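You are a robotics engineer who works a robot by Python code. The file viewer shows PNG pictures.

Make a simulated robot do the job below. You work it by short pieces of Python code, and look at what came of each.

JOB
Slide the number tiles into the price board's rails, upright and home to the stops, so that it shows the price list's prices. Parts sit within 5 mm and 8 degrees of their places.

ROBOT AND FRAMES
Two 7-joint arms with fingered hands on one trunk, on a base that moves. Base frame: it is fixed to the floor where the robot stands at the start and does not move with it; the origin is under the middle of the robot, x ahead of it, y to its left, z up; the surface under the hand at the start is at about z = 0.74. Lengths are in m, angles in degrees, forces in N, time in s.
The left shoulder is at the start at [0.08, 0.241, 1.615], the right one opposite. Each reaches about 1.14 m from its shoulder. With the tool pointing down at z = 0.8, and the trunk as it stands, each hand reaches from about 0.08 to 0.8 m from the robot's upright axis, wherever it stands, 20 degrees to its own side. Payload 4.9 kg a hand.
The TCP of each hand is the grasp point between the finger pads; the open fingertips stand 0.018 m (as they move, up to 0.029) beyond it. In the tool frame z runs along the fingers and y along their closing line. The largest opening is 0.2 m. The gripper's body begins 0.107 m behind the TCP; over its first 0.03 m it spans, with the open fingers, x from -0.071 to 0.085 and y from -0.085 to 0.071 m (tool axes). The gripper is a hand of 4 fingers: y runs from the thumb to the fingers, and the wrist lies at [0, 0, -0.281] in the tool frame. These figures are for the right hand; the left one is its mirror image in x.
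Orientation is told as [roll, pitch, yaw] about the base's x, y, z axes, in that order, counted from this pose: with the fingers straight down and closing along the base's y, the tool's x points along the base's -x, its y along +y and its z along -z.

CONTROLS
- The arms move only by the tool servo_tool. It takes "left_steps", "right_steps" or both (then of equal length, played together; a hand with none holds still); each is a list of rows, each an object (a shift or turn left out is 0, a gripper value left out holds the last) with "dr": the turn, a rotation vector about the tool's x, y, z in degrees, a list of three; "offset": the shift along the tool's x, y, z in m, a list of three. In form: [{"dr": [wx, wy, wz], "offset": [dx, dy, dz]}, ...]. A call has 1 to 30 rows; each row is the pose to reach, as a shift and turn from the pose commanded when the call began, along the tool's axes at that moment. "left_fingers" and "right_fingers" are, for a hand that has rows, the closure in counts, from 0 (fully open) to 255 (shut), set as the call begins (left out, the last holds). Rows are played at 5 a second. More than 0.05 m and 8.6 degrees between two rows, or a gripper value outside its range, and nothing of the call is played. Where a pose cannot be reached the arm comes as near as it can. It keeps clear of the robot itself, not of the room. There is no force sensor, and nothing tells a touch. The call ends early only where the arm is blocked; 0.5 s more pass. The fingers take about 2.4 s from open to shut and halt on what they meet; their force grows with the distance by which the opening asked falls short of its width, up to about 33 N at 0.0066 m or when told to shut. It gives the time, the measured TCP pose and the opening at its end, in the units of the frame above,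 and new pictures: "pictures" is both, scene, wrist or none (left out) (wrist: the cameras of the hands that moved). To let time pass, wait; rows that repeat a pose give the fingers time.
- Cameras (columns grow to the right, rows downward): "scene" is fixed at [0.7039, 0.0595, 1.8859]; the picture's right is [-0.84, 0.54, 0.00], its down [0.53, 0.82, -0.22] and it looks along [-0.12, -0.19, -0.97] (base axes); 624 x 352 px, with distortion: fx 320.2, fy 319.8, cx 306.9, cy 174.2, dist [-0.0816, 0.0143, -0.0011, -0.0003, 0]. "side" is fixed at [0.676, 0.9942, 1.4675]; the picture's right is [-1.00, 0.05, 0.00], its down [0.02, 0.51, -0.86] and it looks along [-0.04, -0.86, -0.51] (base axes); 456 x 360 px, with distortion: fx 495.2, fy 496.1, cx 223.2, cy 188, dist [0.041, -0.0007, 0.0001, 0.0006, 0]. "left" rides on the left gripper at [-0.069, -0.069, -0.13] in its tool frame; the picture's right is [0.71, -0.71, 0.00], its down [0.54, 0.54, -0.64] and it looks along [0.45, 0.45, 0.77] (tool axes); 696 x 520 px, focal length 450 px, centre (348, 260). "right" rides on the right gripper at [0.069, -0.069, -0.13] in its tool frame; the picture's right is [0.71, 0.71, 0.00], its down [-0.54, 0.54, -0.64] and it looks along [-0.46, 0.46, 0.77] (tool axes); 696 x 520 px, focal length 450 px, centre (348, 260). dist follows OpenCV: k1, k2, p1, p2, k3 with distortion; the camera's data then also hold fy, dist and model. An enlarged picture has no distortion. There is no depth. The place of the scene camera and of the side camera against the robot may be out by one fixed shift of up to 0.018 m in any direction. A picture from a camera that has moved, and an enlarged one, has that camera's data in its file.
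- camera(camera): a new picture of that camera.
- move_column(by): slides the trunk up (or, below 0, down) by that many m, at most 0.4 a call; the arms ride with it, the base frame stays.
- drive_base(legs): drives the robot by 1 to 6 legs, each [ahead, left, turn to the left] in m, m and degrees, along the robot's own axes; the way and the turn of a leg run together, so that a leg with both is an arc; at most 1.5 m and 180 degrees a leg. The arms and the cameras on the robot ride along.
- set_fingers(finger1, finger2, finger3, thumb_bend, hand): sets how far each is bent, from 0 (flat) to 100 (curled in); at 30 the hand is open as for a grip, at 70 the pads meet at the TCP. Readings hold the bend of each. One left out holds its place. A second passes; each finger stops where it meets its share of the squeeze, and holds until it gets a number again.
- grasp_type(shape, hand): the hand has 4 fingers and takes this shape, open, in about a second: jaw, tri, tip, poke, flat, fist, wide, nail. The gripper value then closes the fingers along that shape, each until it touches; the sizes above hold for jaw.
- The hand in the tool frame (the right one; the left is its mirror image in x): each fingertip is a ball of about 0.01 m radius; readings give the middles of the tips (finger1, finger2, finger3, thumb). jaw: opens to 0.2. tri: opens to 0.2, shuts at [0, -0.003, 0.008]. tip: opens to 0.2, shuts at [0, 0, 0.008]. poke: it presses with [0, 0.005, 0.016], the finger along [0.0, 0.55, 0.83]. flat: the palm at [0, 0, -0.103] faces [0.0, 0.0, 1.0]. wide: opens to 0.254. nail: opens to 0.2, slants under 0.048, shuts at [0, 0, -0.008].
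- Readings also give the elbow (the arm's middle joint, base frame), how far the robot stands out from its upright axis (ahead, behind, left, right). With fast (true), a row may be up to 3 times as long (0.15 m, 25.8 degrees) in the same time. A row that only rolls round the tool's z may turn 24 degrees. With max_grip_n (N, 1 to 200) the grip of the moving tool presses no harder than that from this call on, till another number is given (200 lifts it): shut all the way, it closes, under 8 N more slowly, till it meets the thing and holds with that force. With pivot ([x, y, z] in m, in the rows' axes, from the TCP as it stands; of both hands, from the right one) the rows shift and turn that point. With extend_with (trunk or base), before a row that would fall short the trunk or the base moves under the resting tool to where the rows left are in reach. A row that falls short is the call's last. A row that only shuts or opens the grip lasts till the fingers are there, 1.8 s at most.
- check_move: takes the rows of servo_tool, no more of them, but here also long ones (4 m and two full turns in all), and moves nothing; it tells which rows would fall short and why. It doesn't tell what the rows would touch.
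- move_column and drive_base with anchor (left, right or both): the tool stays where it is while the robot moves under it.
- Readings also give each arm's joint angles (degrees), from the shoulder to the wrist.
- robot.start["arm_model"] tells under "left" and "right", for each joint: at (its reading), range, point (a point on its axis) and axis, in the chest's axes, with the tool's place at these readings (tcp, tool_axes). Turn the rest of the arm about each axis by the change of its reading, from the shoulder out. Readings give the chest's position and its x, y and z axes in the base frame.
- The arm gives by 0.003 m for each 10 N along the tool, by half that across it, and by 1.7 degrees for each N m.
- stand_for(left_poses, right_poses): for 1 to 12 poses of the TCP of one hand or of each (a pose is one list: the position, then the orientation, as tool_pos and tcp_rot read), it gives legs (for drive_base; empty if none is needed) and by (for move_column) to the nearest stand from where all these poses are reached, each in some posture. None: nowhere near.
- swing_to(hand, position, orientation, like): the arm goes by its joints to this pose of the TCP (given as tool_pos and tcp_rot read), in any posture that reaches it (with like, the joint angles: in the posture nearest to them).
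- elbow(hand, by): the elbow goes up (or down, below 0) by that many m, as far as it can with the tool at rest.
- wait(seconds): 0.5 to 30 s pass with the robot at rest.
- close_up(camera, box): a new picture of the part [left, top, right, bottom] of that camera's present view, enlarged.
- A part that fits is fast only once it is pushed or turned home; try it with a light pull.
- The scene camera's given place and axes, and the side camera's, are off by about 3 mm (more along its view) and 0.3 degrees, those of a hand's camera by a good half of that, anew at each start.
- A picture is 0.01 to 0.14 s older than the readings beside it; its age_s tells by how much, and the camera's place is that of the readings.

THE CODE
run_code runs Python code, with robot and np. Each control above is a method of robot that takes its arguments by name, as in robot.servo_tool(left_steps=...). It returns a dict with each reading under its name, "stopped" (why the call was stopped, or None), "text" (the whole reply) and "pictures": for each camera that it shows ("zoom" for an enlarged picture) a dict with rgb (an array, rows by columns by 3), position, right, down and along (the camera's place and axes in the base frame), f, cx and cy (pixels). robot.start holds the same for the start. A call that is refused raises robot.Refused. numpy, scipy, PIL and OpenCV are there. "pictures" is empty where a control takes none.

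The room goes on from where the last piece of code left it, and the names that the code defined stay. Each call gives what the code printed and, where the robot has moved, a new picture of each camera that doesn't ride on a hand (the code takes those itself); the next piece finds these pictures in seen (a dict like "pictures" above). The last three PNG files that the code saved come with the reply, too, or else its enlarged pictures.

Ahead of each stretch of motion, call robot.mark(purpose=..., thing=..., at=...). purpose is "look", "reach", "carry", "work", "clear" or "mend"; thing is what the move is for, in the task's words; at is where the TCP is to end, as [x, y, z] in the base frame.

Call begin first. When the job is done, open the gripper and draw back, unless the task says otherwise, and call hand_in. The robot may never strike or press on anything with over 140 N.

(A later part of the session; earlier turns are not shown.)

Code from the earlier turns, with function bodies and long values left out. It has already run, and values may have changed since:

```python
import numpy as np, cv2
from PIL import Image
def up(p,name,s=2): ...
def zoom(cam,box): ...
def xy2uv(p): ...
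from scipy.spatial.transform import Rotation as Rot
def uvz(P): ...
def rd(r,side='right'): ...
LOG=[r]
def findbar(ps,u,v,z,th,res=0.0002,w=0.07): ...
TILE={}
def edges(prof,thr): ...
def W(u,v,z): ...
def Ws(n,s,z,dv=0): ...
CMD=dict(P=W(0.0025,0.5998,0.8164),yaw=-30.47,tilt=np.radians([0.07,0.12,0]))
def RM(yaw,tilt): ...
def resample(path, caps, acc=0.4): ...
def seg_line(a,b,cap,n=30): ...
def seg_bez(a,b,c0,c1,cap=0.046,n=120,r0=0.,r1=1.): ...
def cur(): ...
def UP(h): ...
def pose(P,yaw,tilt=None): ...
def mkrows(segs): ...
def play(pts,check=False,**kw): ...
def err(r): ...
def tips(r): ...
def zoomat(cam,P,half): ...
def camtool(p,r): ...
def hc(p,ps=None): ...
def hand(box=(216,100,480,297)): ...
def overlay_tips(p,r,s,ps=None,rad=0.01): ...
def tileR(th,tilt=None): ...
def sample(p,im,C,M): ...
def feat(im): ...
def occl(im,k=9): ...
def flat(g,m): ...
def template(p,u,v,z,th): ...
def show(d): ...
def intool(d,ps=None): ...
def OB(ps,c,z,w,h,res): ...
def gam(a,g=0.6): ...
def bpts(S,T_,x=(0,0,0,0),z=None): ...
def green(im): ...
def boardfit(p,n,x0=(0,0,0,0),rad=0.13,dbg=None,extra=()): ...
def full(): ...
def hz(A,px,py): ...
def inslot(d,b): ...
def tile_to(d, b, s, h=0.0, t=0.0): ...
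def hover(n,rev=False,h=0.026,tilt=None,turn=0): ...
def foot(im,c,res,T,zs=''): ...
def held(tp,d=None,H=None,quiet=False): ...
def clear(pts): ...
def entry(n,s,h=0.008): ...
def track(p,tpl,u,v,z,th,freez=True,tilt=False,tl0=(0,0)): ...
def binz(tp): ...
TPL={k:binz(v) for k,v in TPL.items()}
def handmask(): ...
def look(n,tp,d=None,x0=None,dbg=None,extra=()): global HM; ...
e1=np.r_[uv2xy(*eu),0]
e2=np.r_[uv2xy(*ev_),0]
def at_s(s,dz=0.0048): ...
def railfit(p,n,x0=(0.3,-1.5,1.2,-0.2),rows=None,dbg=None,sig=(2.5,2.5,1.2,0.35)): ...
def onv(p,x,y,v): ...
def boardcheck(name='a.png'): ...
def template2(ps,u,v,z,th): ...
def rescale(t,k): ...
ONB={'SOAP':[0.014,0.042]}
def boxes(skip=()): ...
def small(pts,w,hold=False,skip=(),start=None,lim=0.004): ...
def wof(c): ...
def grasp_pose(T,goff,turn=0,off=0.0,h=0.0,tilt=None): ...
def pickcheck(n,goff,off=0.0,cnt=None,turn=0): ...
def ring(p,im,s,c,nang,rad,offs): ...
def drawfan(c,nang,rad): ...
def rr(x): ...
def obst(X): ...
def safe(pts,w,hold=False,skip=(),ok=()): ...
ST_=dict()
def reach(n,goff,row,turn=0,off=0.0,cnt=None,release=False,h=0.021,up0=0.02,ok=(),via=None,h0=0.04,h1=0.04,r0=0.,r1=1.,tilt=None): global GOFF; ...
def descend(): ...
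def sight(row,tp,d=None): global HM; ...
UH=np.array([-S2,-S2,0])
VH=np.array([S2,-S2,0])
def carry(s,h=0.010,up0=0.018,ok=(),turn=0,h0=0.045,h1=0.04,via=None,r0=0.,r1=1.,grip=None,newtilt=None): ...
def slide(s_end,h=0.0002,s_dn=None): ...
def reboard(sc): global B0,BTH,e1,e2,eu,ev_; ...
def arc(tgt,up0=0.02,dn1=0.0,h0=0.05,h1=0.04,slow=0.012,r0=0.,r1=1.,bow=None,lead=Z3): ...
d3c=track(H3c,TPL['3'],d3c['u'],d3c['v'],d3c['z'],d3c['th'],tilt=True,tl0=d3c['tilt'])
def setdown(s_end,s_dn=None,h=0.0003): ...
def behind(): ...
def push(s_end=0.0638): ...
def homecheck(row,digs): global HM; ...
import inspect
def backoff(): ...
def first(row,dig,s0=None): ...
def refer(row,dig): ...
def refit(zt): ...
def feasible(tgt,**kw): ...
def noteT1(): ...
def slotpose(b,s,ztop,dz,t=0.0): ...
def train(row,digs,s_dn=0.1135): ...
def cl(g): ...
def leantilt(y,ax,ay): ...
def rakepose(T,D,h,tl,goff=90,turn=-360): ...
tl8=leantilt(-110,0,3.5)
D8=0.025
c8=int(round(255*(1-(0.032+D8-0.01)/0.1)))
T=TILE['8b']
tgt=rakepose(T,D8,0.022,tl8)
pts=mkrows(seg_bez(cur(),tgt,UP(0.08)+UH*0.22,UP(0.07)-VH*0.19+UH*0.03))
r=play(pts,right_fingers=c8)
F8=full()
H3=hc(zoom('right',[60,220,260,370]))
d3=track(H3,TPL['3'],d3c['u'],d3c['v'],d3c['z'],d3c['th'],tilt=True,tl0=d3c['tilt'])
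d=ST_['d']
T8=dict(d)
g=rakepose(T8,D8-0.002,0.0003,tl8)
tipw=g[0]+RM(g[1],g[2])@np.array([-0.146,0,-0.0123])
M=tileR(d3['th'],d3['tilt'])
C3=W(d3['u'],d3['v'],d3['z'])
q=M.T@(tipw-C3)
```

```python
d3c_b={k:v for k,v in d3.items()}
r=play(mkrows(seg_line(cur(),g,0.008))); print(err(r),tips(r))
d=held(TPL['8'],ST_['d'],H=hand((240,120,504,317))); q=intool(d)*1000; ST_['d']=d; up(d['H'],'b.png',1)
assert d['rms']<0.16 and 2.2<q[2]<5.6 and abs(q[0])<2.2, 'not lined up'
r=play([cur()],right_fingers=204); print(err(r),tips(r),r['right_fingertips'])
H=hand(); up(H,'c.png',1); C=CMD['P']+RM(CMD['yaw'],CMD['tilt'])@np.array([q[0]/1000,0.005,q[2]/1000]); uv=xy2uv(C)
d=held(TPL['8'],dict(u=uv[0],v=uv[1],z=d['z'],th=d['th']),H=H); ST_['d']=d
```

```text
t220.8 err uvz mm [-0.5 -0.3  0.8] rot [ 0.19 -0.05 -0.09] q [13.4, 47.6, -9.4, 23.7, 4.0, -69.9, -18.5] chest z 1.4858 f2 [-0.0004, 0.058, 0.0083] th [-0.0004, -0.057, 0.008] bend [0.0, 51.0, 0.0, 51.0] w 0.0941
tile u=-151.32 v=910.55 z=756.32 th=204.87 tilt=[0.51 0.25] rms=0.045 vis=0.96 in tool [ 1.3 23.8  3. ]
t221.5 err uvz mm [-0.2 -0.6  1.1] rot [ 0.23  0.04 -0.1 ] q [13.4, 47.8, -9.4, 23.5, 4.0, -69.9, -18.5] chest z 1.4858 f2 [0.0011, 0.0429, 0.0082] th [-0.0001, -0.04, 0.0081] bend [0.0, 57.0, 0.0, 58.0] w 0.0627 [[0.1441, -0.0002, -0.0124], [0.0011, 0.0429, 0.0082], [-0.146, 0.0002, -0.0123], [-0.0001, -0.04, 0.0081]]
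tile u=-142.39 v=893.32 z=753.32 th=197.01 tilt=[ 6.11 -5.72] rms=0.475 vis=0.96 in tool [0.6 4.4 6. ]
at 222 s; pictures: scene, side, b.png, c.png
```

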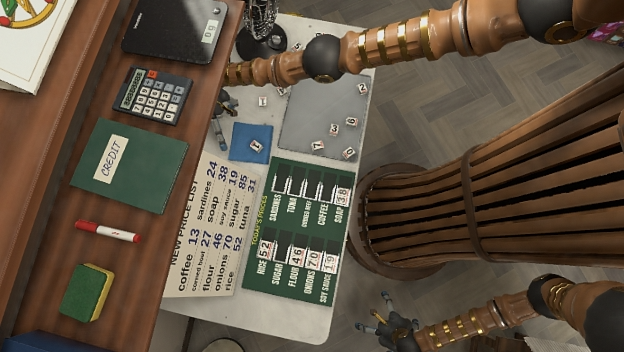

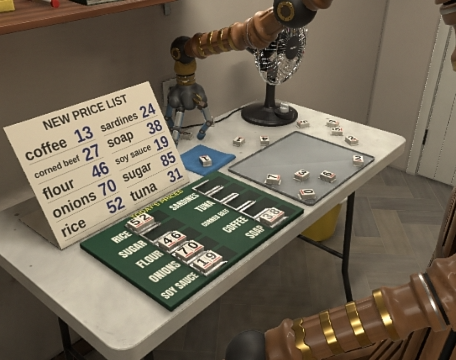

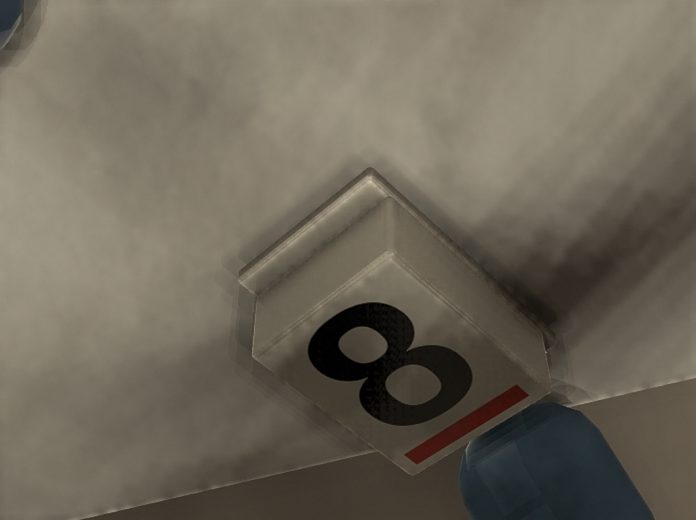

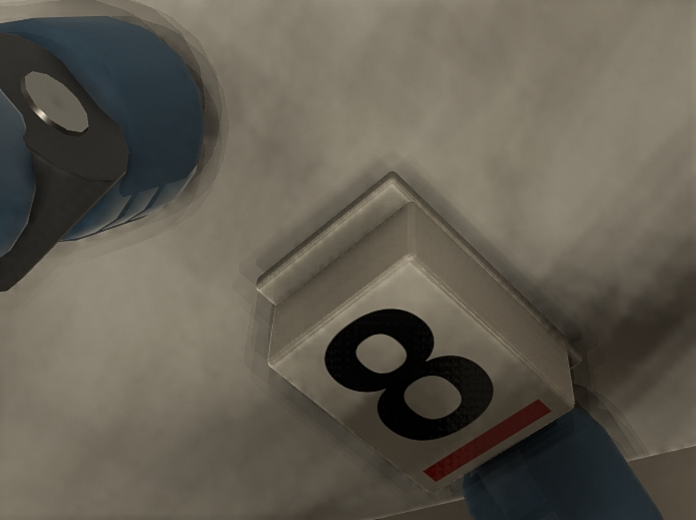

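```python
rc=robot.camera(camera='right'); print({k:rc[k] for k in rc if k in('time','right_fingertips','right_bend','right_gripper_width')})
H=hand(); up(H,'c.png',1); best=None
for yy in (0.005,0.011,0.017):
    C=CMD['P']+RM(CMD['yaw'],CMD['tilt'])@np.array([0.001,yy,0.003]); uv=xy2uv(C)
    d=held(TPL['8'],dict(u=uv[0],v=uv[1],z=C[2],th=205),H=H)
    if best is None or d['rms']<best['rms']: best=d
ST_['d']=best
```

```text
{}
tile u=-142.18 v=888.31 z=757.07 th=202.11 tilt=[0.06 1.07] rms=0.039 vis=0.96 in tool [ 2.2 -0.2  2.1]
tile u=-151.19 v=886.55 z=770.14 th=203.29 tilt=[10.94 -8.92] rms=0.470 vis=0.69 in tool [ 10.3   1.9 -11.4]
tile u=-139.98 v=918.79 z=742.62 th=191.12 tilt=[ 0.9  11.56] rms=0.503 vis=0.56 in tool [-11.6  26.6  17.5]
at 222 s; pictures: c.png
```

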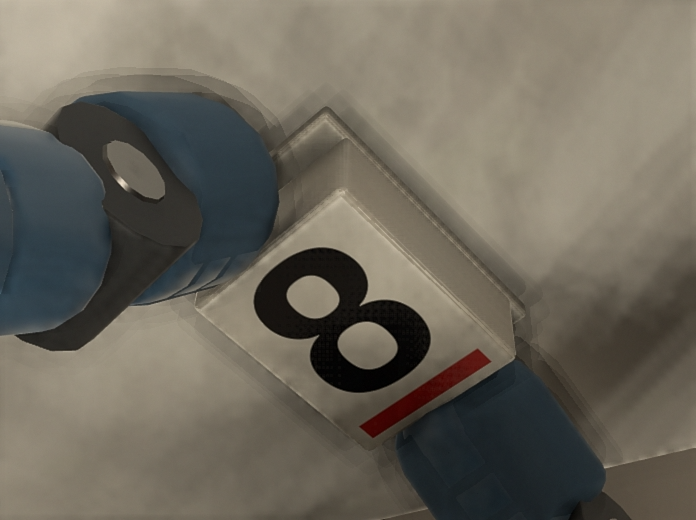

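```python
def via8(tgt):
    a=cur(); a1=(a[0]+UP(0.018)-VH*0.006,a[1],a[2]); b1=(tgt[0]+UP(0.006),tgt[1],tgt[2])
    return seg_line(a,a1,0.012)+seg_bez(a1,b1,UP(0.04)-VH*0.30,UP(0.06)+UH*0.16-VH*0.08,r0=0.03,r1=1.0)+seg_line(b1,tgt,0.012)
tg=entry('SUGAR',0.084,0.015); ntl=Rot.from_euler('z',tg[1]-CMD['yaw'],degrees=True).apply(CMD['tilt'])*2/3.5; tg=pose(tg[0],tg[1],ntl)
pts=[cur()]+mkrows(via8(tg)); print(len(pts),clear(pts),small(pts[4:],wof(215),True,skip=('8b',),start=pts[3],lim=0.008)); txt=play(pts,check=True); print(txt[:300])
for p in pts[::2]: print(uvz(p[0]),round(p[1]))
```

```text
27 {'sign': (0.013, 16), 'wall': (0.033, 1), 'plug': (0.006, 1)} {'3c': (6.7, 'idle low', 1), '1a': (5.3, 'idle low', 2)}
every row is in reach
right fingertips at the last pose, as now bent (base frame): [[0.662, -0.106, 0.796], [0.744, 0.014, 0.785], [0.862, 0.099, 0.808], [0.78, -0.021, 0.785]]
[-0.1404  0.8894  0.7593] -110
[-0.1404  0.882   0.7775] -110
[-0.1441  0.8197  0.7862] -109
[-0.1639  0.7312  0.7994] -99
[-0.1922  0.6678  0.8094] -83
[-0.2208  0.6252  0.8161] -67
[-0.2505  0.5928  0.821 ] -50
[-0.2816  0.5672  0.8244] -34
[-0.3147  0.5469  0.8264] -18
[-0.3506  0.5313  0.8269] -2
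[-0.391   0.5208  0.8252] 14
[-0.4403  0.5173  0.8198] 30
[-0.512   0.5309  0.8039] 44
[-0.5357  0.5411  0.7899] 46
at 222 s; pictures: scene, side
```

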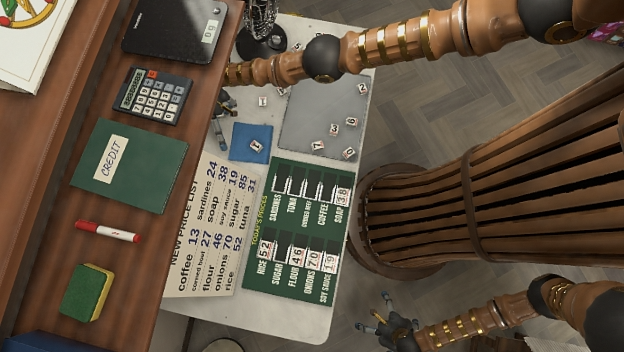

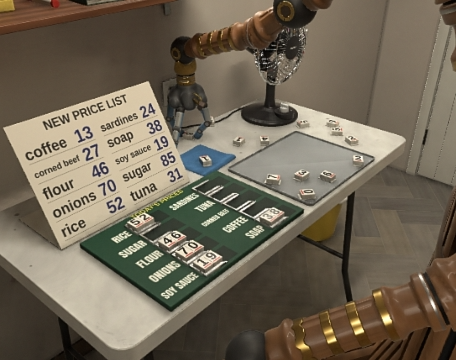

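```python
def via8(tgt):
    a=cur(); a1=(a[0]+UP(0.02)-VH*0.006,a[1],a[2]); b1=(tgt[0]+UP(0.006),tgt[1],tgt[2])
    return seg_line(a,a1,0.012)+seg_bez(a1,b1,UP(0.085)-VH*0.37,UP(0.05)+UH*0.16-VH*0.11,r0=0.03,r1=1.0)+seg_line(b1,tgt,0.012)
pts=[cur()]+mkrows(via8(tg)); c_=clear(pts); print(len(pts),c_,small(pts[4:],wof(215),True,skip=('8b',),start=pts[3],lim=0.008)); txt=play(pts,check=True); print(txt[:100])
assert 'fall short' not in txt and c_.get('sign',(1,))[0]>0.028 and len(pts)<=30
d,b=carry(0.084,h=0.015,via=via8,newtilt=ntl,ok=('plug',)); up(d['H'],'b.png',1)
```

```text
28 {'sign': (0.049, 16), 'wall': (0.033, 1), 'plug': (0.006, 1), 'shelf': (0.045, 8)} {'3c': (7.8, 'idle low', 1)}
every row is in reach
right fingertips at the last pose, as now bent (base frame): [[0.662, -0.106, 
rows 28 big {'sign': (0.049, 16), 'wall': (0.033, 1), 'plug': (0.006, 1), 'shelf': (0.045, 8)} small {} {'3c': (3.7, 'idle', 1)}
t228.3 err uvz mm [-0.9 -1.2  1.9] rot [ 0.27  0.14 -0.19] q [-4.9, 17.4, -35.3, 82.1, 11.5, -94.6, -125.5] chest z 1.4847 f2 [-0.0014, 0.025, 0.0054] th [-0.0001, -0.0242, 0.0048] bend [26.0, 65.0, 26.0, 63.0] w 0.0407
[[0.1401, -0.0001, -0.0104], [-0.0014, 0.025, 0.0054], [-0.1401, 0.0002, -0.0098], [-0.0001, -0.0242, 0.0048]]
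tile u=-533.81 v=540.58 z=788.39 th=-1.63 tilt=[ 2.53 -0.01] rms=0.034 vis=0.96 in tool [1.9 0.5 1.4]
rails [0.22 0.96 0.12 0.15] 0.09 24 | tile s,t,h [86.95 -0.94 33.77] yaw -2.28
at 230 s; pictures: scene, side, a.png, b.png
```

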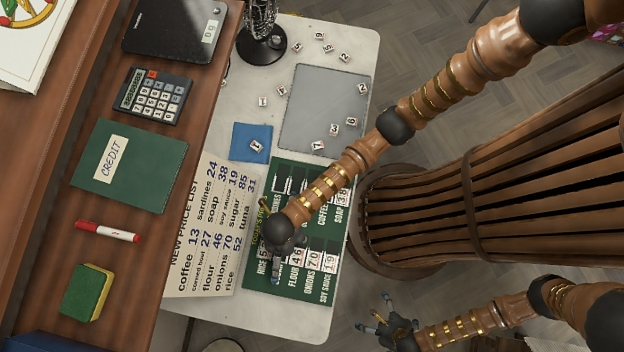

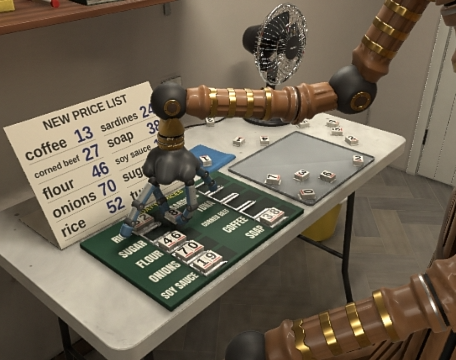

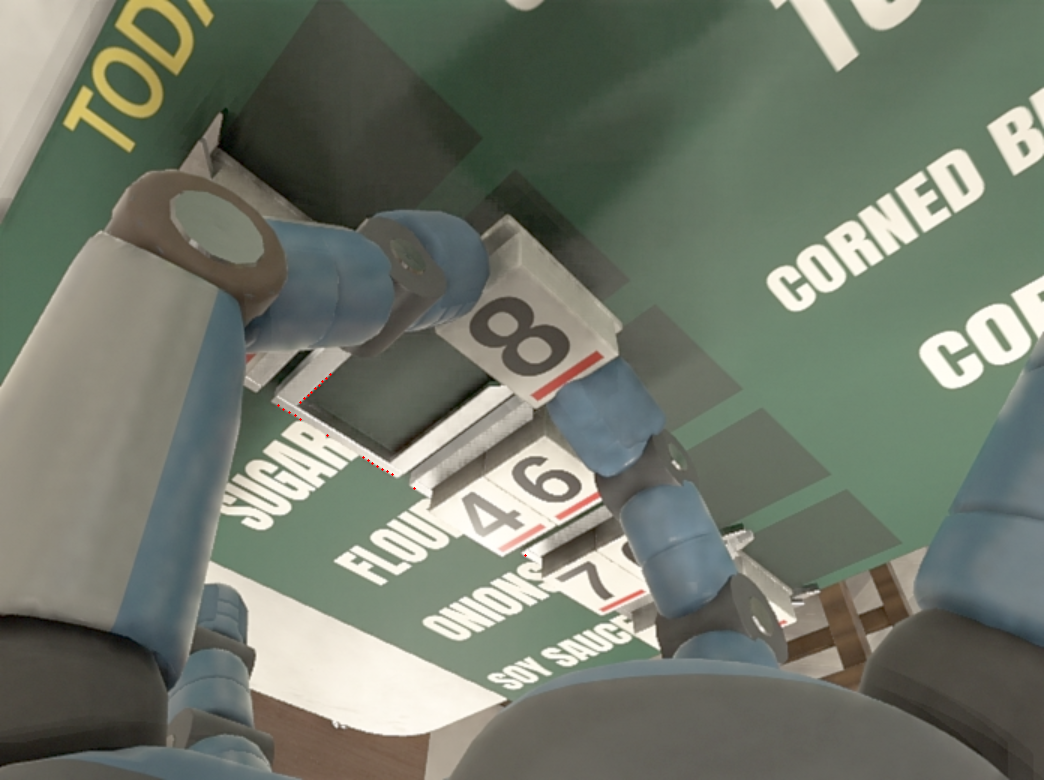

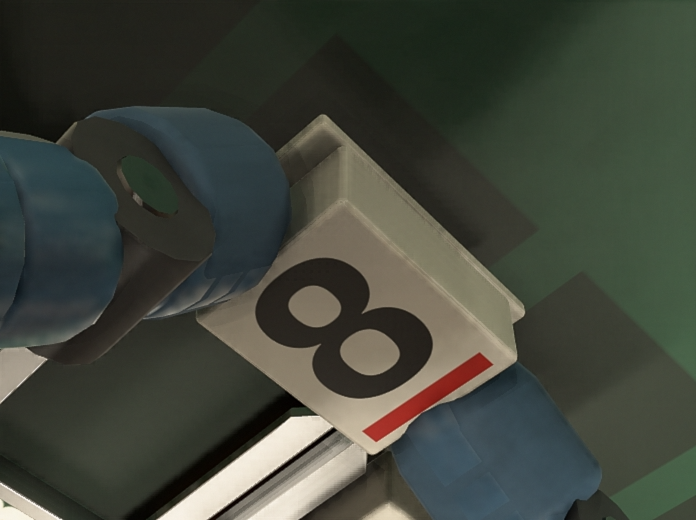

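```python
setdown(0.0815,h=0.0007); noteT1(); print(pickcheck('5b',-90)); up(ST_['d']['H'],'a.png',1)
assert feasible(grasp_pose(TILE['5b'],-90,0,0,0.021),up0=0.02,h0=0.04,h1=0.04)
d=reach('5b',-90,'SUGAR',release=True); up(d['H'],'b.png',1); descend(); up(ST_['d']['H'],'c.png',1)
```

```text
t231.3 err uvz mm [-2.5  0.2  1.1] rot [ 0.13 -0.16  0.01] q [-5.4, 18.2, -35.9, 78.8, 11.8, -91.8, -127.6] chest z 1.4847 f2 [-0.0014, 0.025, 0.0054] th [-0.0001, -0.0242, 0.0048] bend [3.0, 65.0, 0.0, 63.0] w 0.1276
tile u=-539.21 v=541.55 z=771.78 th=0.87 tilt=[ 2.52 -0.11] rms=0.042 vis=0.96 in tool [2.  0.4 1.4]
rails [ 1.62  0.52 -0.19  0.13] 0.07 28 | tile s,t,h [80.17  0.55 17.47] yaw 0.24
SUGAR (np.float64(0.08017073767600631), np.float64(0.0005472183663613698))
({}, {})
23 every row is in reach
rows 22 big {'sign': (0.045, 9), 'fanbase': (0.038, 18)} small {'SUGAR0': (1.9, 'f2', 1)}
t237.5 err uvz mm [-1.3  1.3 -1.2] rot [ 0.2  -0.04 -0.15] q [42.5, 7.9, 14.2, 90.1, -1.9, -97.9, -76.8] chest z 1.4843 f2 [0.0004, 0.0275, 0.0059] th [0.0001, -0.0245, 0.0048] bend [3.0, 64.0, 0.0, 62.0] w 0.0449 [0.1401, -0.0001, -0.0104]
tile u=221.91 v=537.64 z=757.19 th=36.72 tilt=[ 5.8  15.58] rms=0.419 vis=0.79 in tool [ 0.5  0.1 24.1]
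against the map -0.5 -0.2 0.9 2.1
Traceback (most recent call last):
  File "code110", line 4, in <module>
    d=reach('5b',-90,'SUGAR',release=True); up(d['H'],'b.png',1); descend(); up(ST_['d']['H'],'c.png',1)
  File "code65", line 27, in reach
    assert d['rms']<0.16 and dv<0.005 and abs(d['z']-T['z'])<0.003, 'tile not as mapped'
           ^^^^^^^^^^^^^^^^^^^^^^^^^^^^^^^^^^^^^^^^^^^^^^^^^^^^^^^
AssertionError: tile not as mapped
at 238 s; pictures: scene, side, a.png
```

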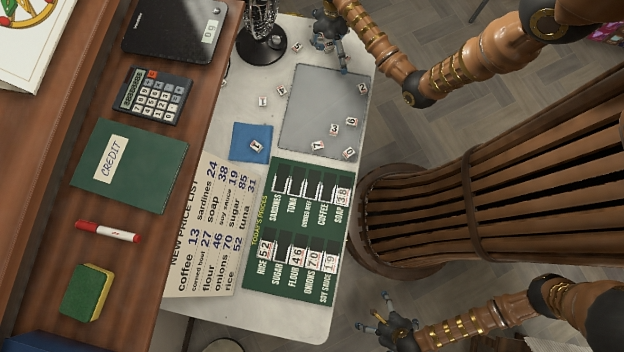

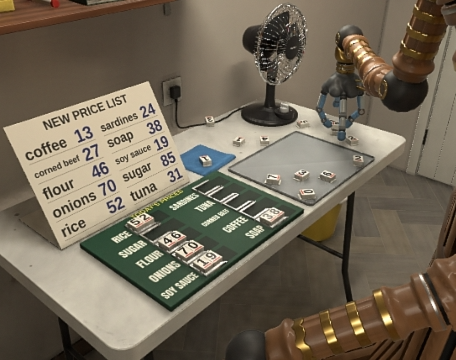

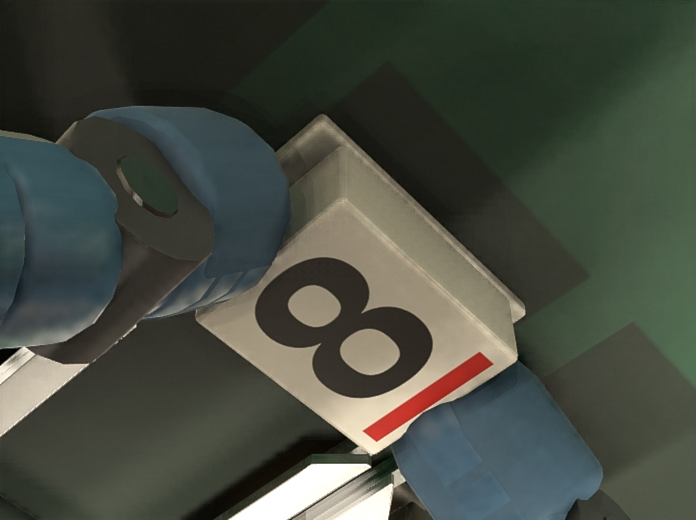

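```python
H=hand(); up(H,'b.png',1); F_=full(); up(F_,'a.png',1)
C=CMD['P']+RM(CMD['yaw'],CMD['tilt'])@np.array([0.002,0.0004,0.0014]); uv=xy2uv(C)
d=held(TPL['8'],dict(u=uv[0],v=uv[1],z=C[2],th=CMD['yaw']+45-90-2.3),H=H)
print(LOG[-1]['text'][:1500]); print(LOG[-3]['text'][:1200])
up(zoomat('side',CMD['P'],38),'c.png',2)
```

```text
tile u=220.09 v=537.38 z=780.74 th=-146.73 tilt=[1.98 0.13] rms=0.074 vis=0.96 in tool [2.1 0.9 0.6]
time: 237.5
left_tool_pos: [0.6195, 0.4851, 0.5686]
left_tcp_rot: [0.0, 0.1, -30.4]
left_gripper_width: 0.2001
left_shape: jaw
left_bend: [30.0, 30.0, 30.0, 30.0]
left_fingertips: [[-0.1095, 0.0002, 0.0082], [0.0, 0.1088, 0.0082], [0.1096, 0.0, 0.0085], [-0.0002, -0.11, 0.0086]]
left_joint angles: [-1.3, -30.0, 23.4, 89.3, 12.9, -62.0, 64.6]
left_elbow: [0.2729, 0.5053, 1.0824]
right_tool_pos: [0.2249, -0.5376, 0.7801]
right_tcp_rot: [0.0, 0.2, -100.5]
right_gripper_width: 0.0449
right_shape: tip
right_bend: [3.0, 64.0, 0.0, 62.0]
right_fingertips: [[0.1401, -0.0001, -0.0104], [0.0004, 0.0275, 0.0059], [-0.1401, 0.0002, -0.0098], [0.0001, -0.0245, 0.0048]]
right_joint angles: [42.5, 7.9, 14.2, 90.1, -1.9, -97.9, -76.8]
right_elbow: [0.2016, -0.1236, 1.0478]
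right joints allow a turn about the tool's z of: [250.0, -90.0]
trunk travel left (down, up): [-0.503, 0.337]
robot x, y, heading: [0.2379, 0.2259, -30.5]
stands out: [0.458, 0.3, 0.539, 0.811]
chest position: [0.2364, 0.2228, 1.4843]
chest axes: [[0.862, -0.5069, -0.0011], [0.5069, 0.862, 0.0007], [0.0006, -0.0012, 1.0]]
time: 228.3
left_tool_pos: [0.6186, 0.4864, 0.5681]
left_tcp_rot: [-0.1, 0.1, -30.4]
left_gripper_width: 0.2001
left_shape: jaw
left_bend: [30.0, 30.0, 30.0, 30.0]
left_fingertips: [[-0.1095, 0.0002, 0.0082], [0.0, 0.1088, 0.0082], [0.1096, 0.0, 0.0085], [-0.0002, -0.11, 0.0086]]
left_joint angles: [-1.3, -30.1, 23.4, 89.4, 13.0, -62.0, 64.6]
left_elbow: [0.2729, 0.5053, 1.0824]
right_tool_pos: [0.7612, -0.0023, 0.7918]
right_tcp_rot: [0.3, -2.1, 45.3]
right_gripper_width: 0.0407
right_shape: tip
right_bend: [26.0, 65.0, 26.0, 63.0]
right_fingertips: [[0.1144, 0.0, 0.0068], [-0.0014, 0.025, 0.0054], [-0.1164, -0.0002, 0.0061], [-0.0001, -0.0242, 0.0048]]
right_joint angles: [-4.9, 17.4, -35.3, 82.1, 11.5, -94.6, -125.5]
right_elbow: [0.3455, -0.0699, 1.0671]
right joints allow a turn about the tool's z of: [310.0, -50.0]
trunk travel left (down, up): [-0.503, 0.337]
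robot x, y, heading: [0.2378, 0.2259, -30.5]
stands out: [0.651, 0.3, 0.54, 0.324]
chest position: [0.2389, 0.2243, 1.4847]
chest axes: [[0.862, -0.5069, -0.0016], [0.5069, 0.862, -0.0011], [0.0019, 0.0001, 1.0]]
at 238 s; pictures: b.png, a.png, c.png
```

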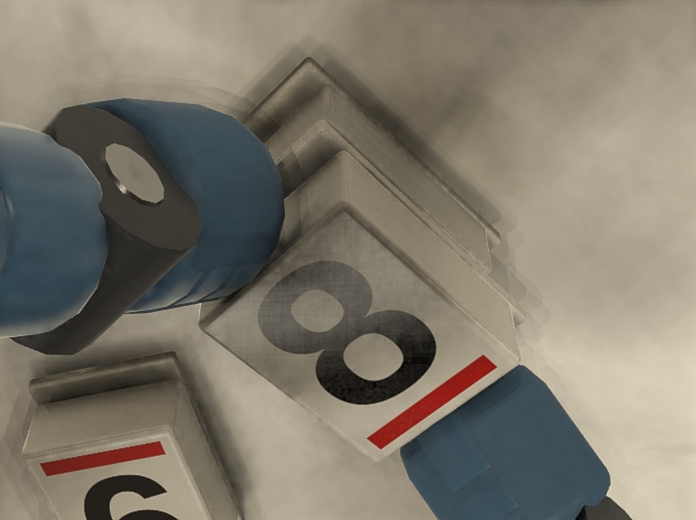

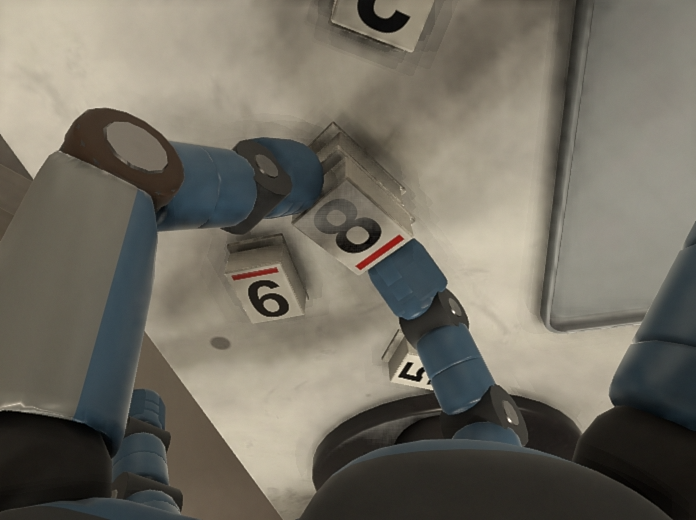

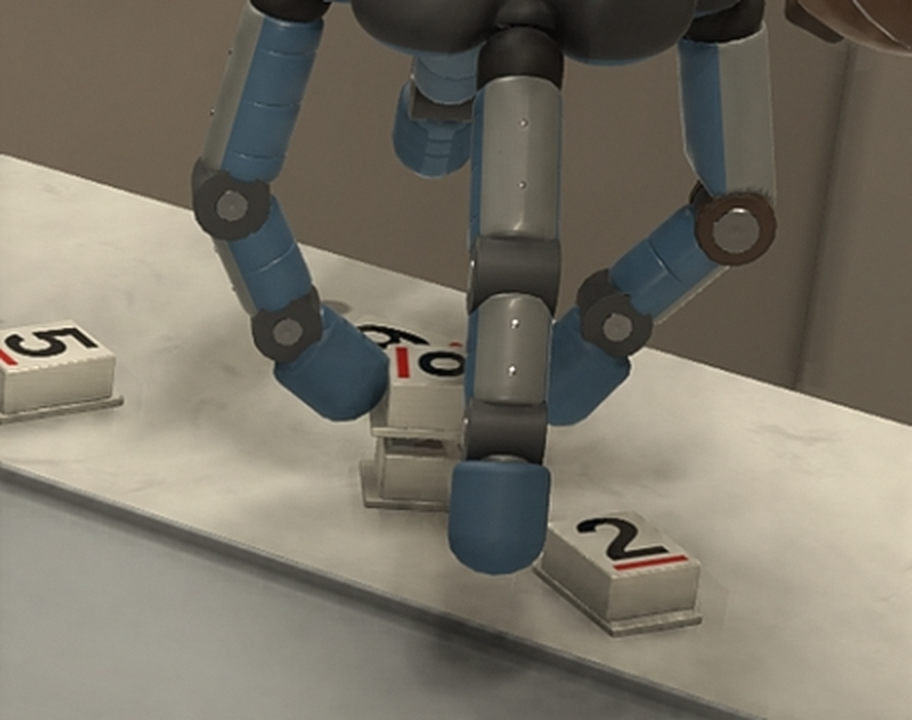

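```python
GOFF=90; ST_.update(n='8b',goff=90,turn=-360,off=0.0,row='SUGAR',tilt=None); ONB.pop('SUGAR')
tg=entry('SUGAR',0.083,0.010); tg=pose(tg[0],tg[1]+2.0)
pts=[cur()]+mkrows(arc(tg,up0=0.008,dn1=0.006,h0=0.04,h1=0.04,r0=0.1)); c_=clear(pts); print(len(pts),c_,small(pts[2:],wof(215),True,start=pts[1],lim=0.008)); txt=play(pts,check=True); print(txt[:300])
assert 'fall short' not in txt and all(v[0]>0.02 for v in c_.values())
robot.mark(purpose='mend',thing='number tile 8 back to the SUGAR rails',at=list(tg[0]-UP(0.01)))
r=play(pts,right_fingers=215); print(err(r),tips(r))
r=robot.set_fingers(finger1=0,finger3=0,hand='right'); print(r['right_fingertips'])
d,b=sight('SUGAR',TPL['8']); up(d['H'],'b.png',1)
```

```text
24 {'sign': (0.037, 15)} {'rail SUGAR-1': (7.7, 'tile', 22), 'rail SUGAR1': (6.8, 'tile', 22)}
every row is in reach
right fingertips at the last pose, as now bent (base frame): [[0.668, -0.106, 0.795], [0.743, 0.016, 0.779], [0.857, 0.101, 0.796], [0.781, -0.02, 0.78]]
t243.6 err uvz mm [-1.5 -0.1  0.7] rot [-0.01  0.14 -0.  ] q [-7.3, 18.5, -34.1, 79.7, 10.3, -95.1, -127.1] chest z 1.4851 f2 [0.0001, 0.0265, 0.0053] th [0.0009, -0.0232, 0.0043] bend [26.0, 65.0, 26.0, 62.0] w 0.0424
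[[0.1383, 0.0003, -0.0081], [0.0001, 0.0265, 0.0053], [-0.1377, 0.0, -0.0089], [0.0009, -0.0232, 0.0043]]
tile u=-534.86 v=540.45 z=784.62 th=1.59 tilt=[3.05 0.2 ] rms=0.034 vis=0.96 in tool [1.8 0.7 0.3]
rails [ 0.97  0.47 -0.02  0.19] 0.08 27 | tile s,t,h [85.15 -0.56 30.14] yaw 0.9
at 245 s; pictures: scene, side, a.png, b.png
```

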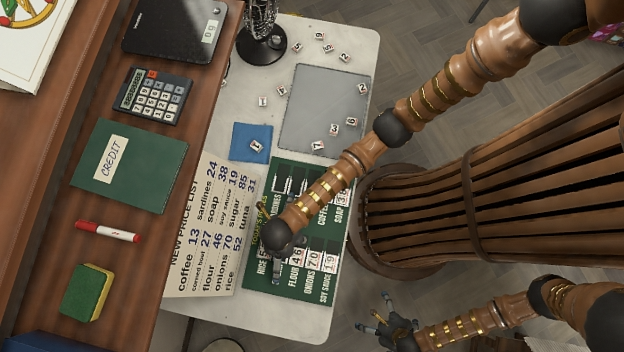

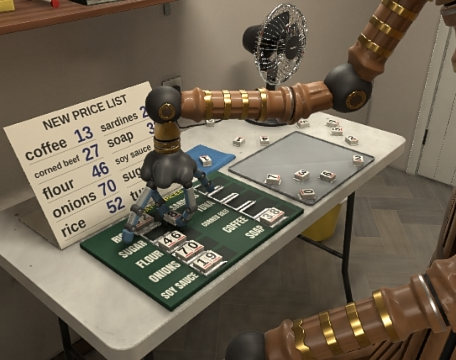

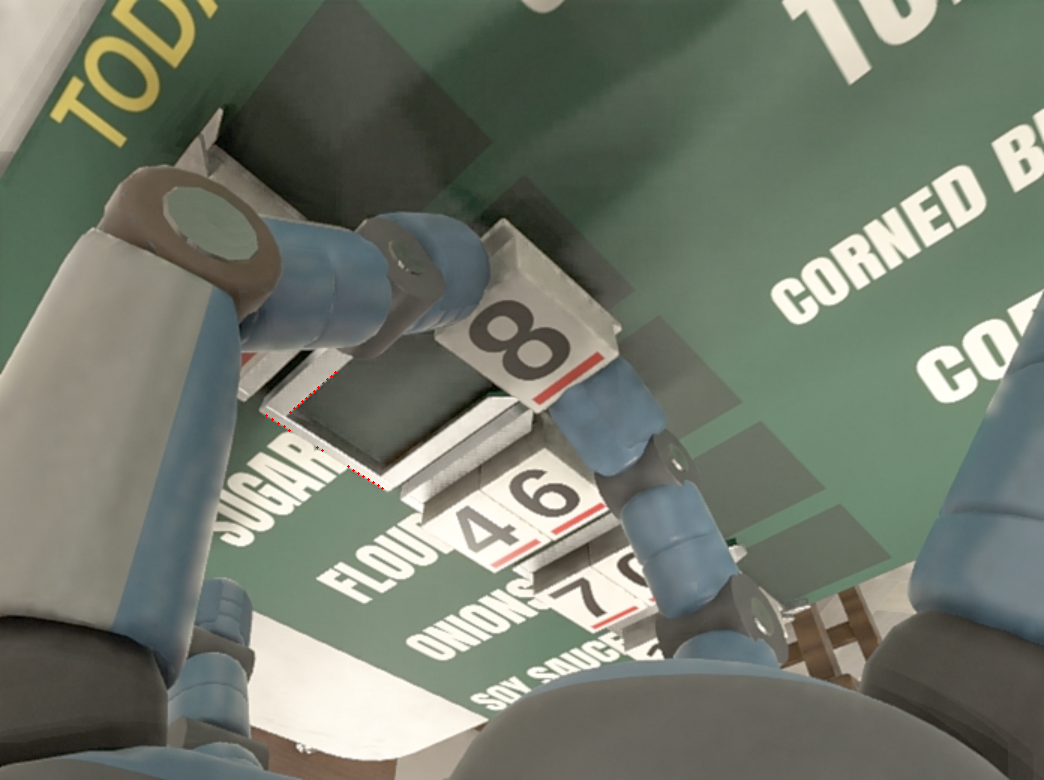

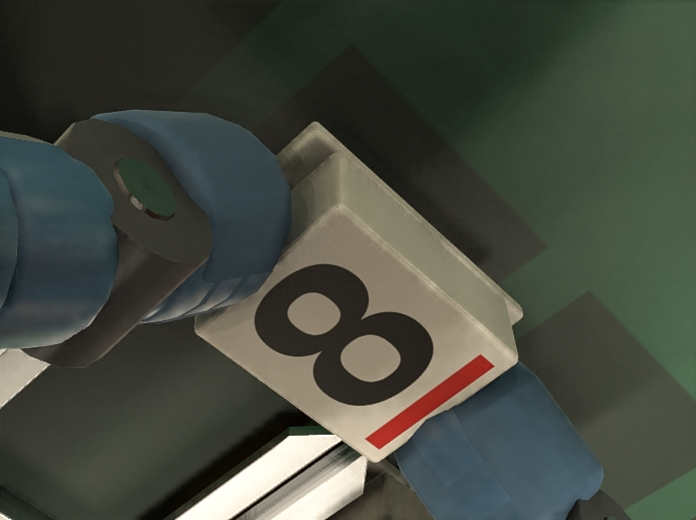

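```python
setdown(0.082,h=0.0008); a=cur()
robot.mark(purpose='clear',thing='number tile 8',at=list(a[0]+UP(0.003)))
r=play([a,a,pose(a[0]+UP(0.003),a[1],a[2])],right_fingers=180); print(err(r),tips(r),r['right_fingertips'])
d0=ST_['d']; d,b=sight('SUGAR',TPL['8'],dict(u=d0['u'],v=d0['v'],z=d0['z']-0.0008,th=d0['th'])); up(d['H'],'b.png',1)
```

```text
t245.4 err uvz mm [-1.3  0.1  1.8] rot [ 0.07 -0.07 -0.1 ] q [-7.8, 18.8, -34.0, 77.6, 10.4, -93.0, -126.0] chest z 1.4852 f2 [0.0002, 0.025, 0.0046] th [0.0009, -0.0232, 0.0043] bend [0.0, 65.0, 11.0, 62.0] w 0.1279
tile u=-537.83 v=541.14 z=771.79 th=1.25 tilt=[ 2.67 -0.06] rms=0.034 vis=0.96 in tool [2.  0.5 0.2]
rails [ 2.03  0.25 -0.26  0.17] 0.12 32 | tile s,t,h [81.14  0.4  17.55] yaw 0.57
t247.3 err uvz mm [0.1 0.1 0. ] rot [ 0.   -0.14 -0.1 ] q [-7.6, 18.5, -34.0, 78.2, 10.3, -93.3, -126.1] chest z 1.485 f2 [0.0003, 0.0246, 0.0008] th [0.0, -0.027, 0.0031] bend [11.0, 67.0, 12.0, 60.0] w 0.0559 [[0.1367, 0.0002, -0.0074], [0.0003, 0.0246, 0.0008], [-0.1363, -0.0002, -0.0059], [0.0, -0.027, 0.0031]]
tile u=-538.71 v=543.83 z=772.81 th=1.12 tilt=[-0.31  0.1 ] rms=0.031 vis=0.96 in tool [ 1.2 -2.2  2.2]
rails [0.53 0.14 0.12 0.17] 0.07 31 | tile s,t,h [81.79  3.19 18.19] yaw 0.45
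at 247 s; pictures: scene, side, a.png, b.png
```

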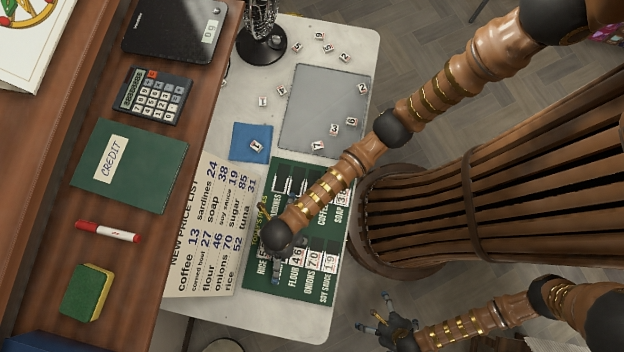

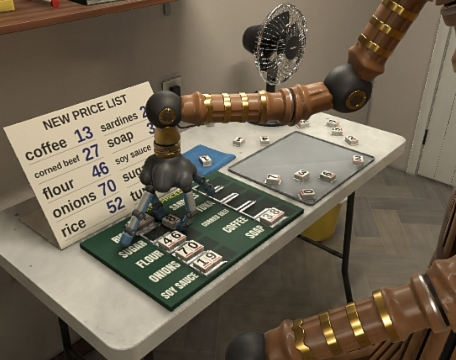

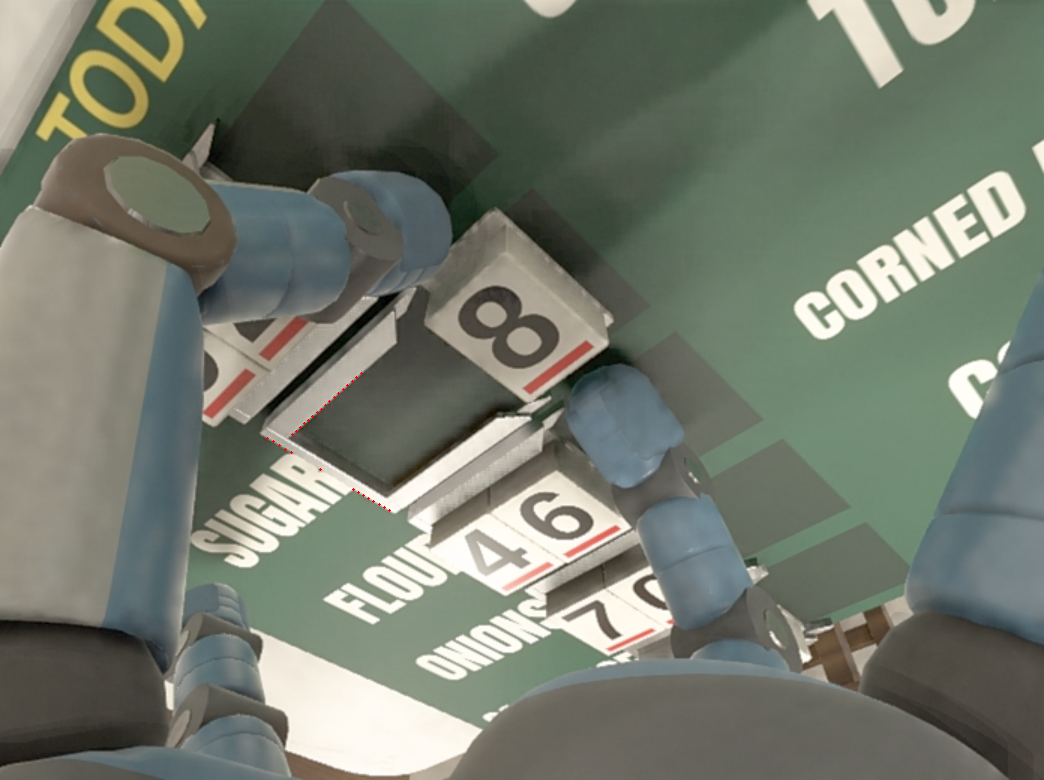

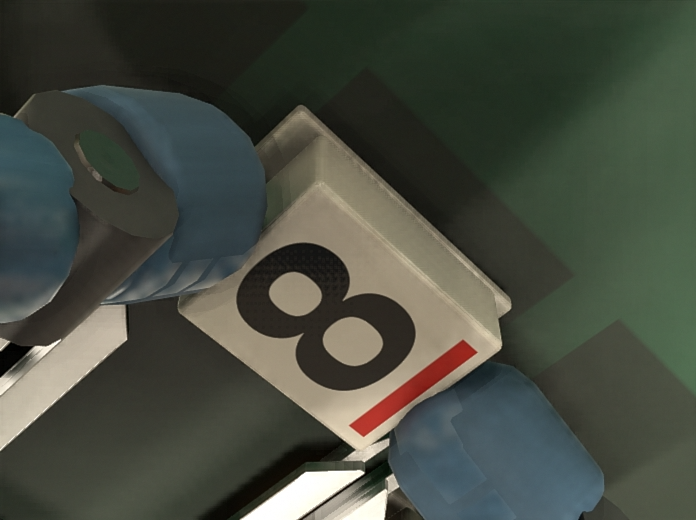

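```python
d0=ST_['d']; d,b=sight('SUGAR',TPL['8'],dict(u=d0['u'],v=d0['v'],z=d0['z'],th=d0['th'])); up(d['H'],'b.png',1)
up(zoomat('side',CMD['P'],38),'c.png',2)
for r in LOG[-22:]: print(r['time'],r['right_gripper_width'],r['right_fingertips'][1],r['right_fingertips'][3],r['right_bend'],r['right_shape'])
```

```text
tile u=-538.76 v=544.02 z=771.76 th=1.14 tilt=[ 0.43 -0.18] rms=0.031 vis=0.96 in tool [ 1.1 -2.4  3.2]
rails [0.53 0.13 0.12 0.17] 0.06 31 | tile s,t,h [81.74  3.38 17.14] yaw 0.47
180.2 0.0082 [-0.0008, 0.0129, 0.0082] [0.0, -0.0139, 0.0083] [0.0, 69.0, 0.0, 68.0] tip
181.2 0.0058 [0.0003, 0.0128, 0.0092] [-0.0003, -0.0134, 0.0075] [0.0, 69.0, 0.0, 69.0] tip
186.1 0.0374 [-0.0004, 0.0282, 0.0079] [0.0002, -0.0282, 0.0077] [0.0, 63.0, 0.0, 62.0] tip
187.0 0.0374 [-0.0004, 0.0282, 0.0079] [0.0002, -0.0282, 0.0077] [0.0, 63.0, 0.0, 62.0] tip
193.3 0.0272 [-0.0003, 0.0213, 0.0071] [0.0, -0.0201, 0.0073] [26.0, 66.0, 26.0, 64.0] tip
195.0 0.1262 [-0.0003, 0.0213, 0.0071] [0.0, -0.0201, 0.0073] [11.0, 66.0, 9.0, 64.0] fingers
200.7 0.0435 [0.0, 0.0318, 0.0071] [0.0002, -0.0321, 0.0081] [0.0, 61.0, 0.0, 61.0] tip
201.6 0.0432 [0.0, 0.0318, 0.0071] [0.0002, -0.0321, 0.0081] [0.0, 61.0, 0.0, 61.0] tip
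205.5 0.0332 [-0.0002, 0.0253, 0.008] [0.0003, -0.0246, 0.0085] [26.0, 64.0, 23.0, 63.0] tip
208.7 0.1286 [-0.0002, 0.0253, 0.008] [0.0003, -0.0246, 0.0085] [0.0, 64.0, 2.0, 63.0] fingers
210.8 0.045 [0.0006, 0.0317, 0.0081] [-0.0002, -0.0323, 0.0078] [0.0, 61.0, 0.0, 61.0] tip
213.7 0.0062 [-0.0016, 0.0132, 0.0066] [0.0006, -0.0125, 0.008] [0.0, 69.0, 0.0, 69.0] tip
214.6 0.0068 [0.0002, 0.0128, 0.0069] [-0.0002, -0.0142, 0.0079] [0.0, 69.0, 0.0, 68.0] tip
219.4 0.0939 [-0.0004, 0.058, 0.0083] [-0.0004, -0.057, 0.008] [0.0, 51.0, 0.0, 51.0] tip
220.8 0.0941 [-0.0004, 0.058, 0.0083] [-0.0004, -0.057, 0.008] [0.0, 51.0, 0.0, 51.0] tip
221.5 0.0627 [0.0011, 0.0429, 0.0082] [-0.0001, -0.04, 0.0081] [0.0, 57.0, 0.0, 58.0] tip
228.3 0.0407 [-0.0014, 0.025, 0.0054] [-0.0001, -0.0242, 0.0048] [26.0, 65.0, 26.0, 63.0] tip
231.3 0.1276 [-0.0014, 0.025, 0.0054] [-0.0001, -0.0242, 0.0048] [3.0, 65.0, 0.0, 63.0] fingers
237.5 0.0449 [0.0004, 0.0275, 0.0059] [0.0001, -0.0245, 0.0048] [3.0, 64.0, 0.0, 62.0] tip
243.6 0.0424 [0.0001, 0.0265, 0.0053] [0.0009, -0.0232, 0.0043] [26.0, 65.0, 26.0, 62.0] tip
245.4 0.1279 [0.0002, 0.025, 0.0046] [0.0009, -0.0232, 0.0043] [0.0, 65.0, 11.0, 62.0] fingers
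247.3 0.0559 [0.0003, 0.0246, 0.0008] [0.0, -0.027, 0.0031] [11.0, 67.0, 12.0, 60.0] tip
at 247 s; pictures: a.png, b.png, c.png
```

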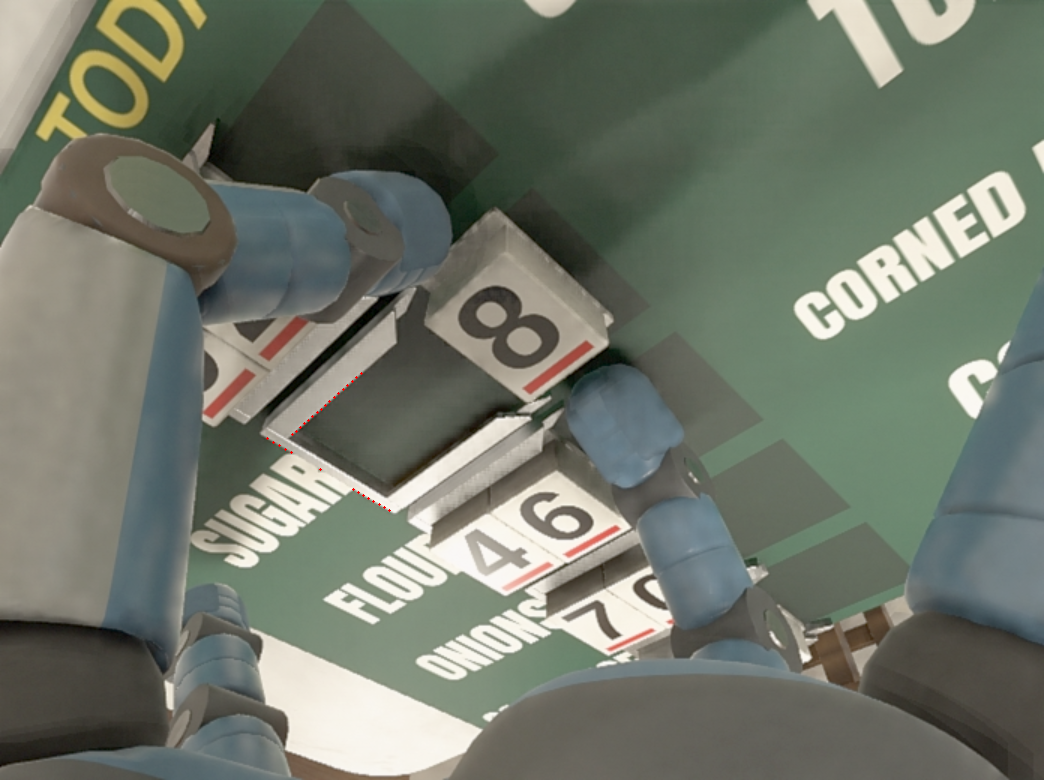

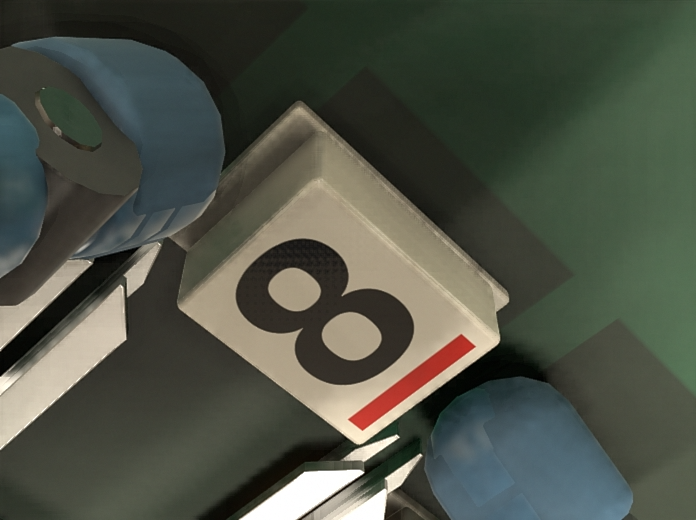

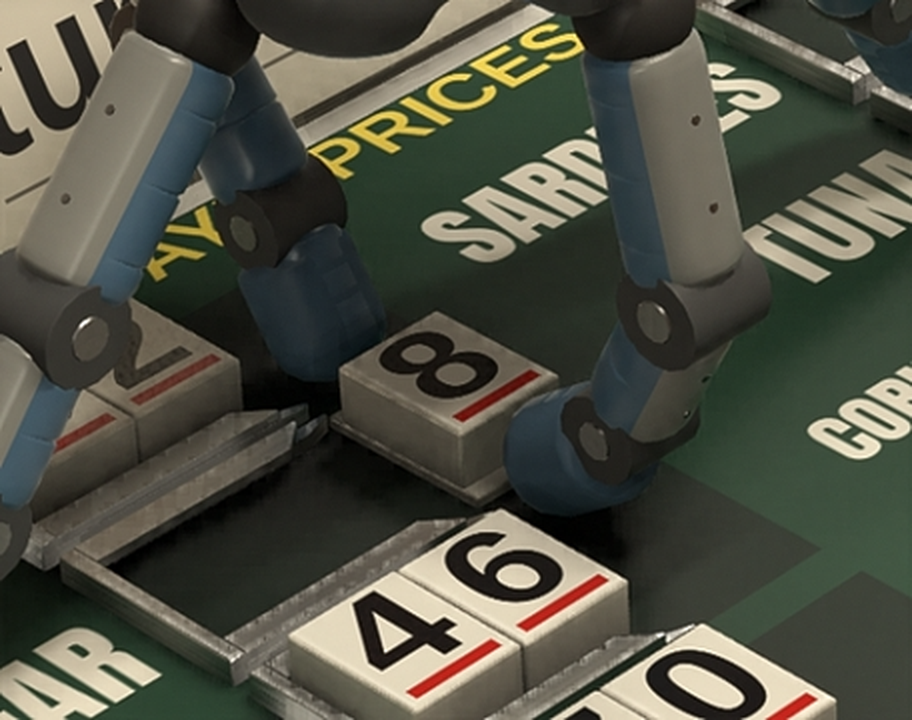

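```python
a=cur(); tg=pose(a[0]-e2*0.0108+e1*0.0008+UP(0.0003),a[1],a[2]); robot.mark(purpose='mend',thing='centre number tile 8 before the SUGAR rails',at=list(tg[0]))
r=play(mkrows(seg_line(a,tg,0.004))); print(err(r),tips(r),r['right_fingertips'])
d0=ST_['d']; d,b=sight('SUGAR',TPL['8'],dict(u=d0['u'],v=d0['v']-0.002,z=d0['z'],th=d0['th'])); up(d['H'],'b.png',1)
```

```text
t248.4 err uvz mm [-0.4  1.3  0.5] rot [ 0.   -0.14 -0.1 ] q [-7.6, 17.4, -34.3, 79.7, 9.7, -93.8, -125.6] chest z 1.4851 f2 [0.001, 0.0385, 0.0088] th [0.0004, -0.0377, 0.0076] bend [0.0, 58.0, 0.0, 58.0] w 0.0591 [[0.1466, 0.0008, -0.0131], [0.001, 0.0385, 0.0088], [-0.146, 0.0001, -0.0136], [0.0004, -0.0377, 0.0076]]
tile u=-538.78 v=542.95 z=772.02 th=1.57 tilt=[ 0.47 -0.11] rms=0.028 vis=0.96 in tool [  0.5 -12.1   3.2]
rails [ 2.67  0.28 -0.41  0.18] 0.08 23 | tile s,t,h [79.57  2.2  17.92] yaw 0.89
at 248 s; pictures: scene, side, a.png, b.png
```

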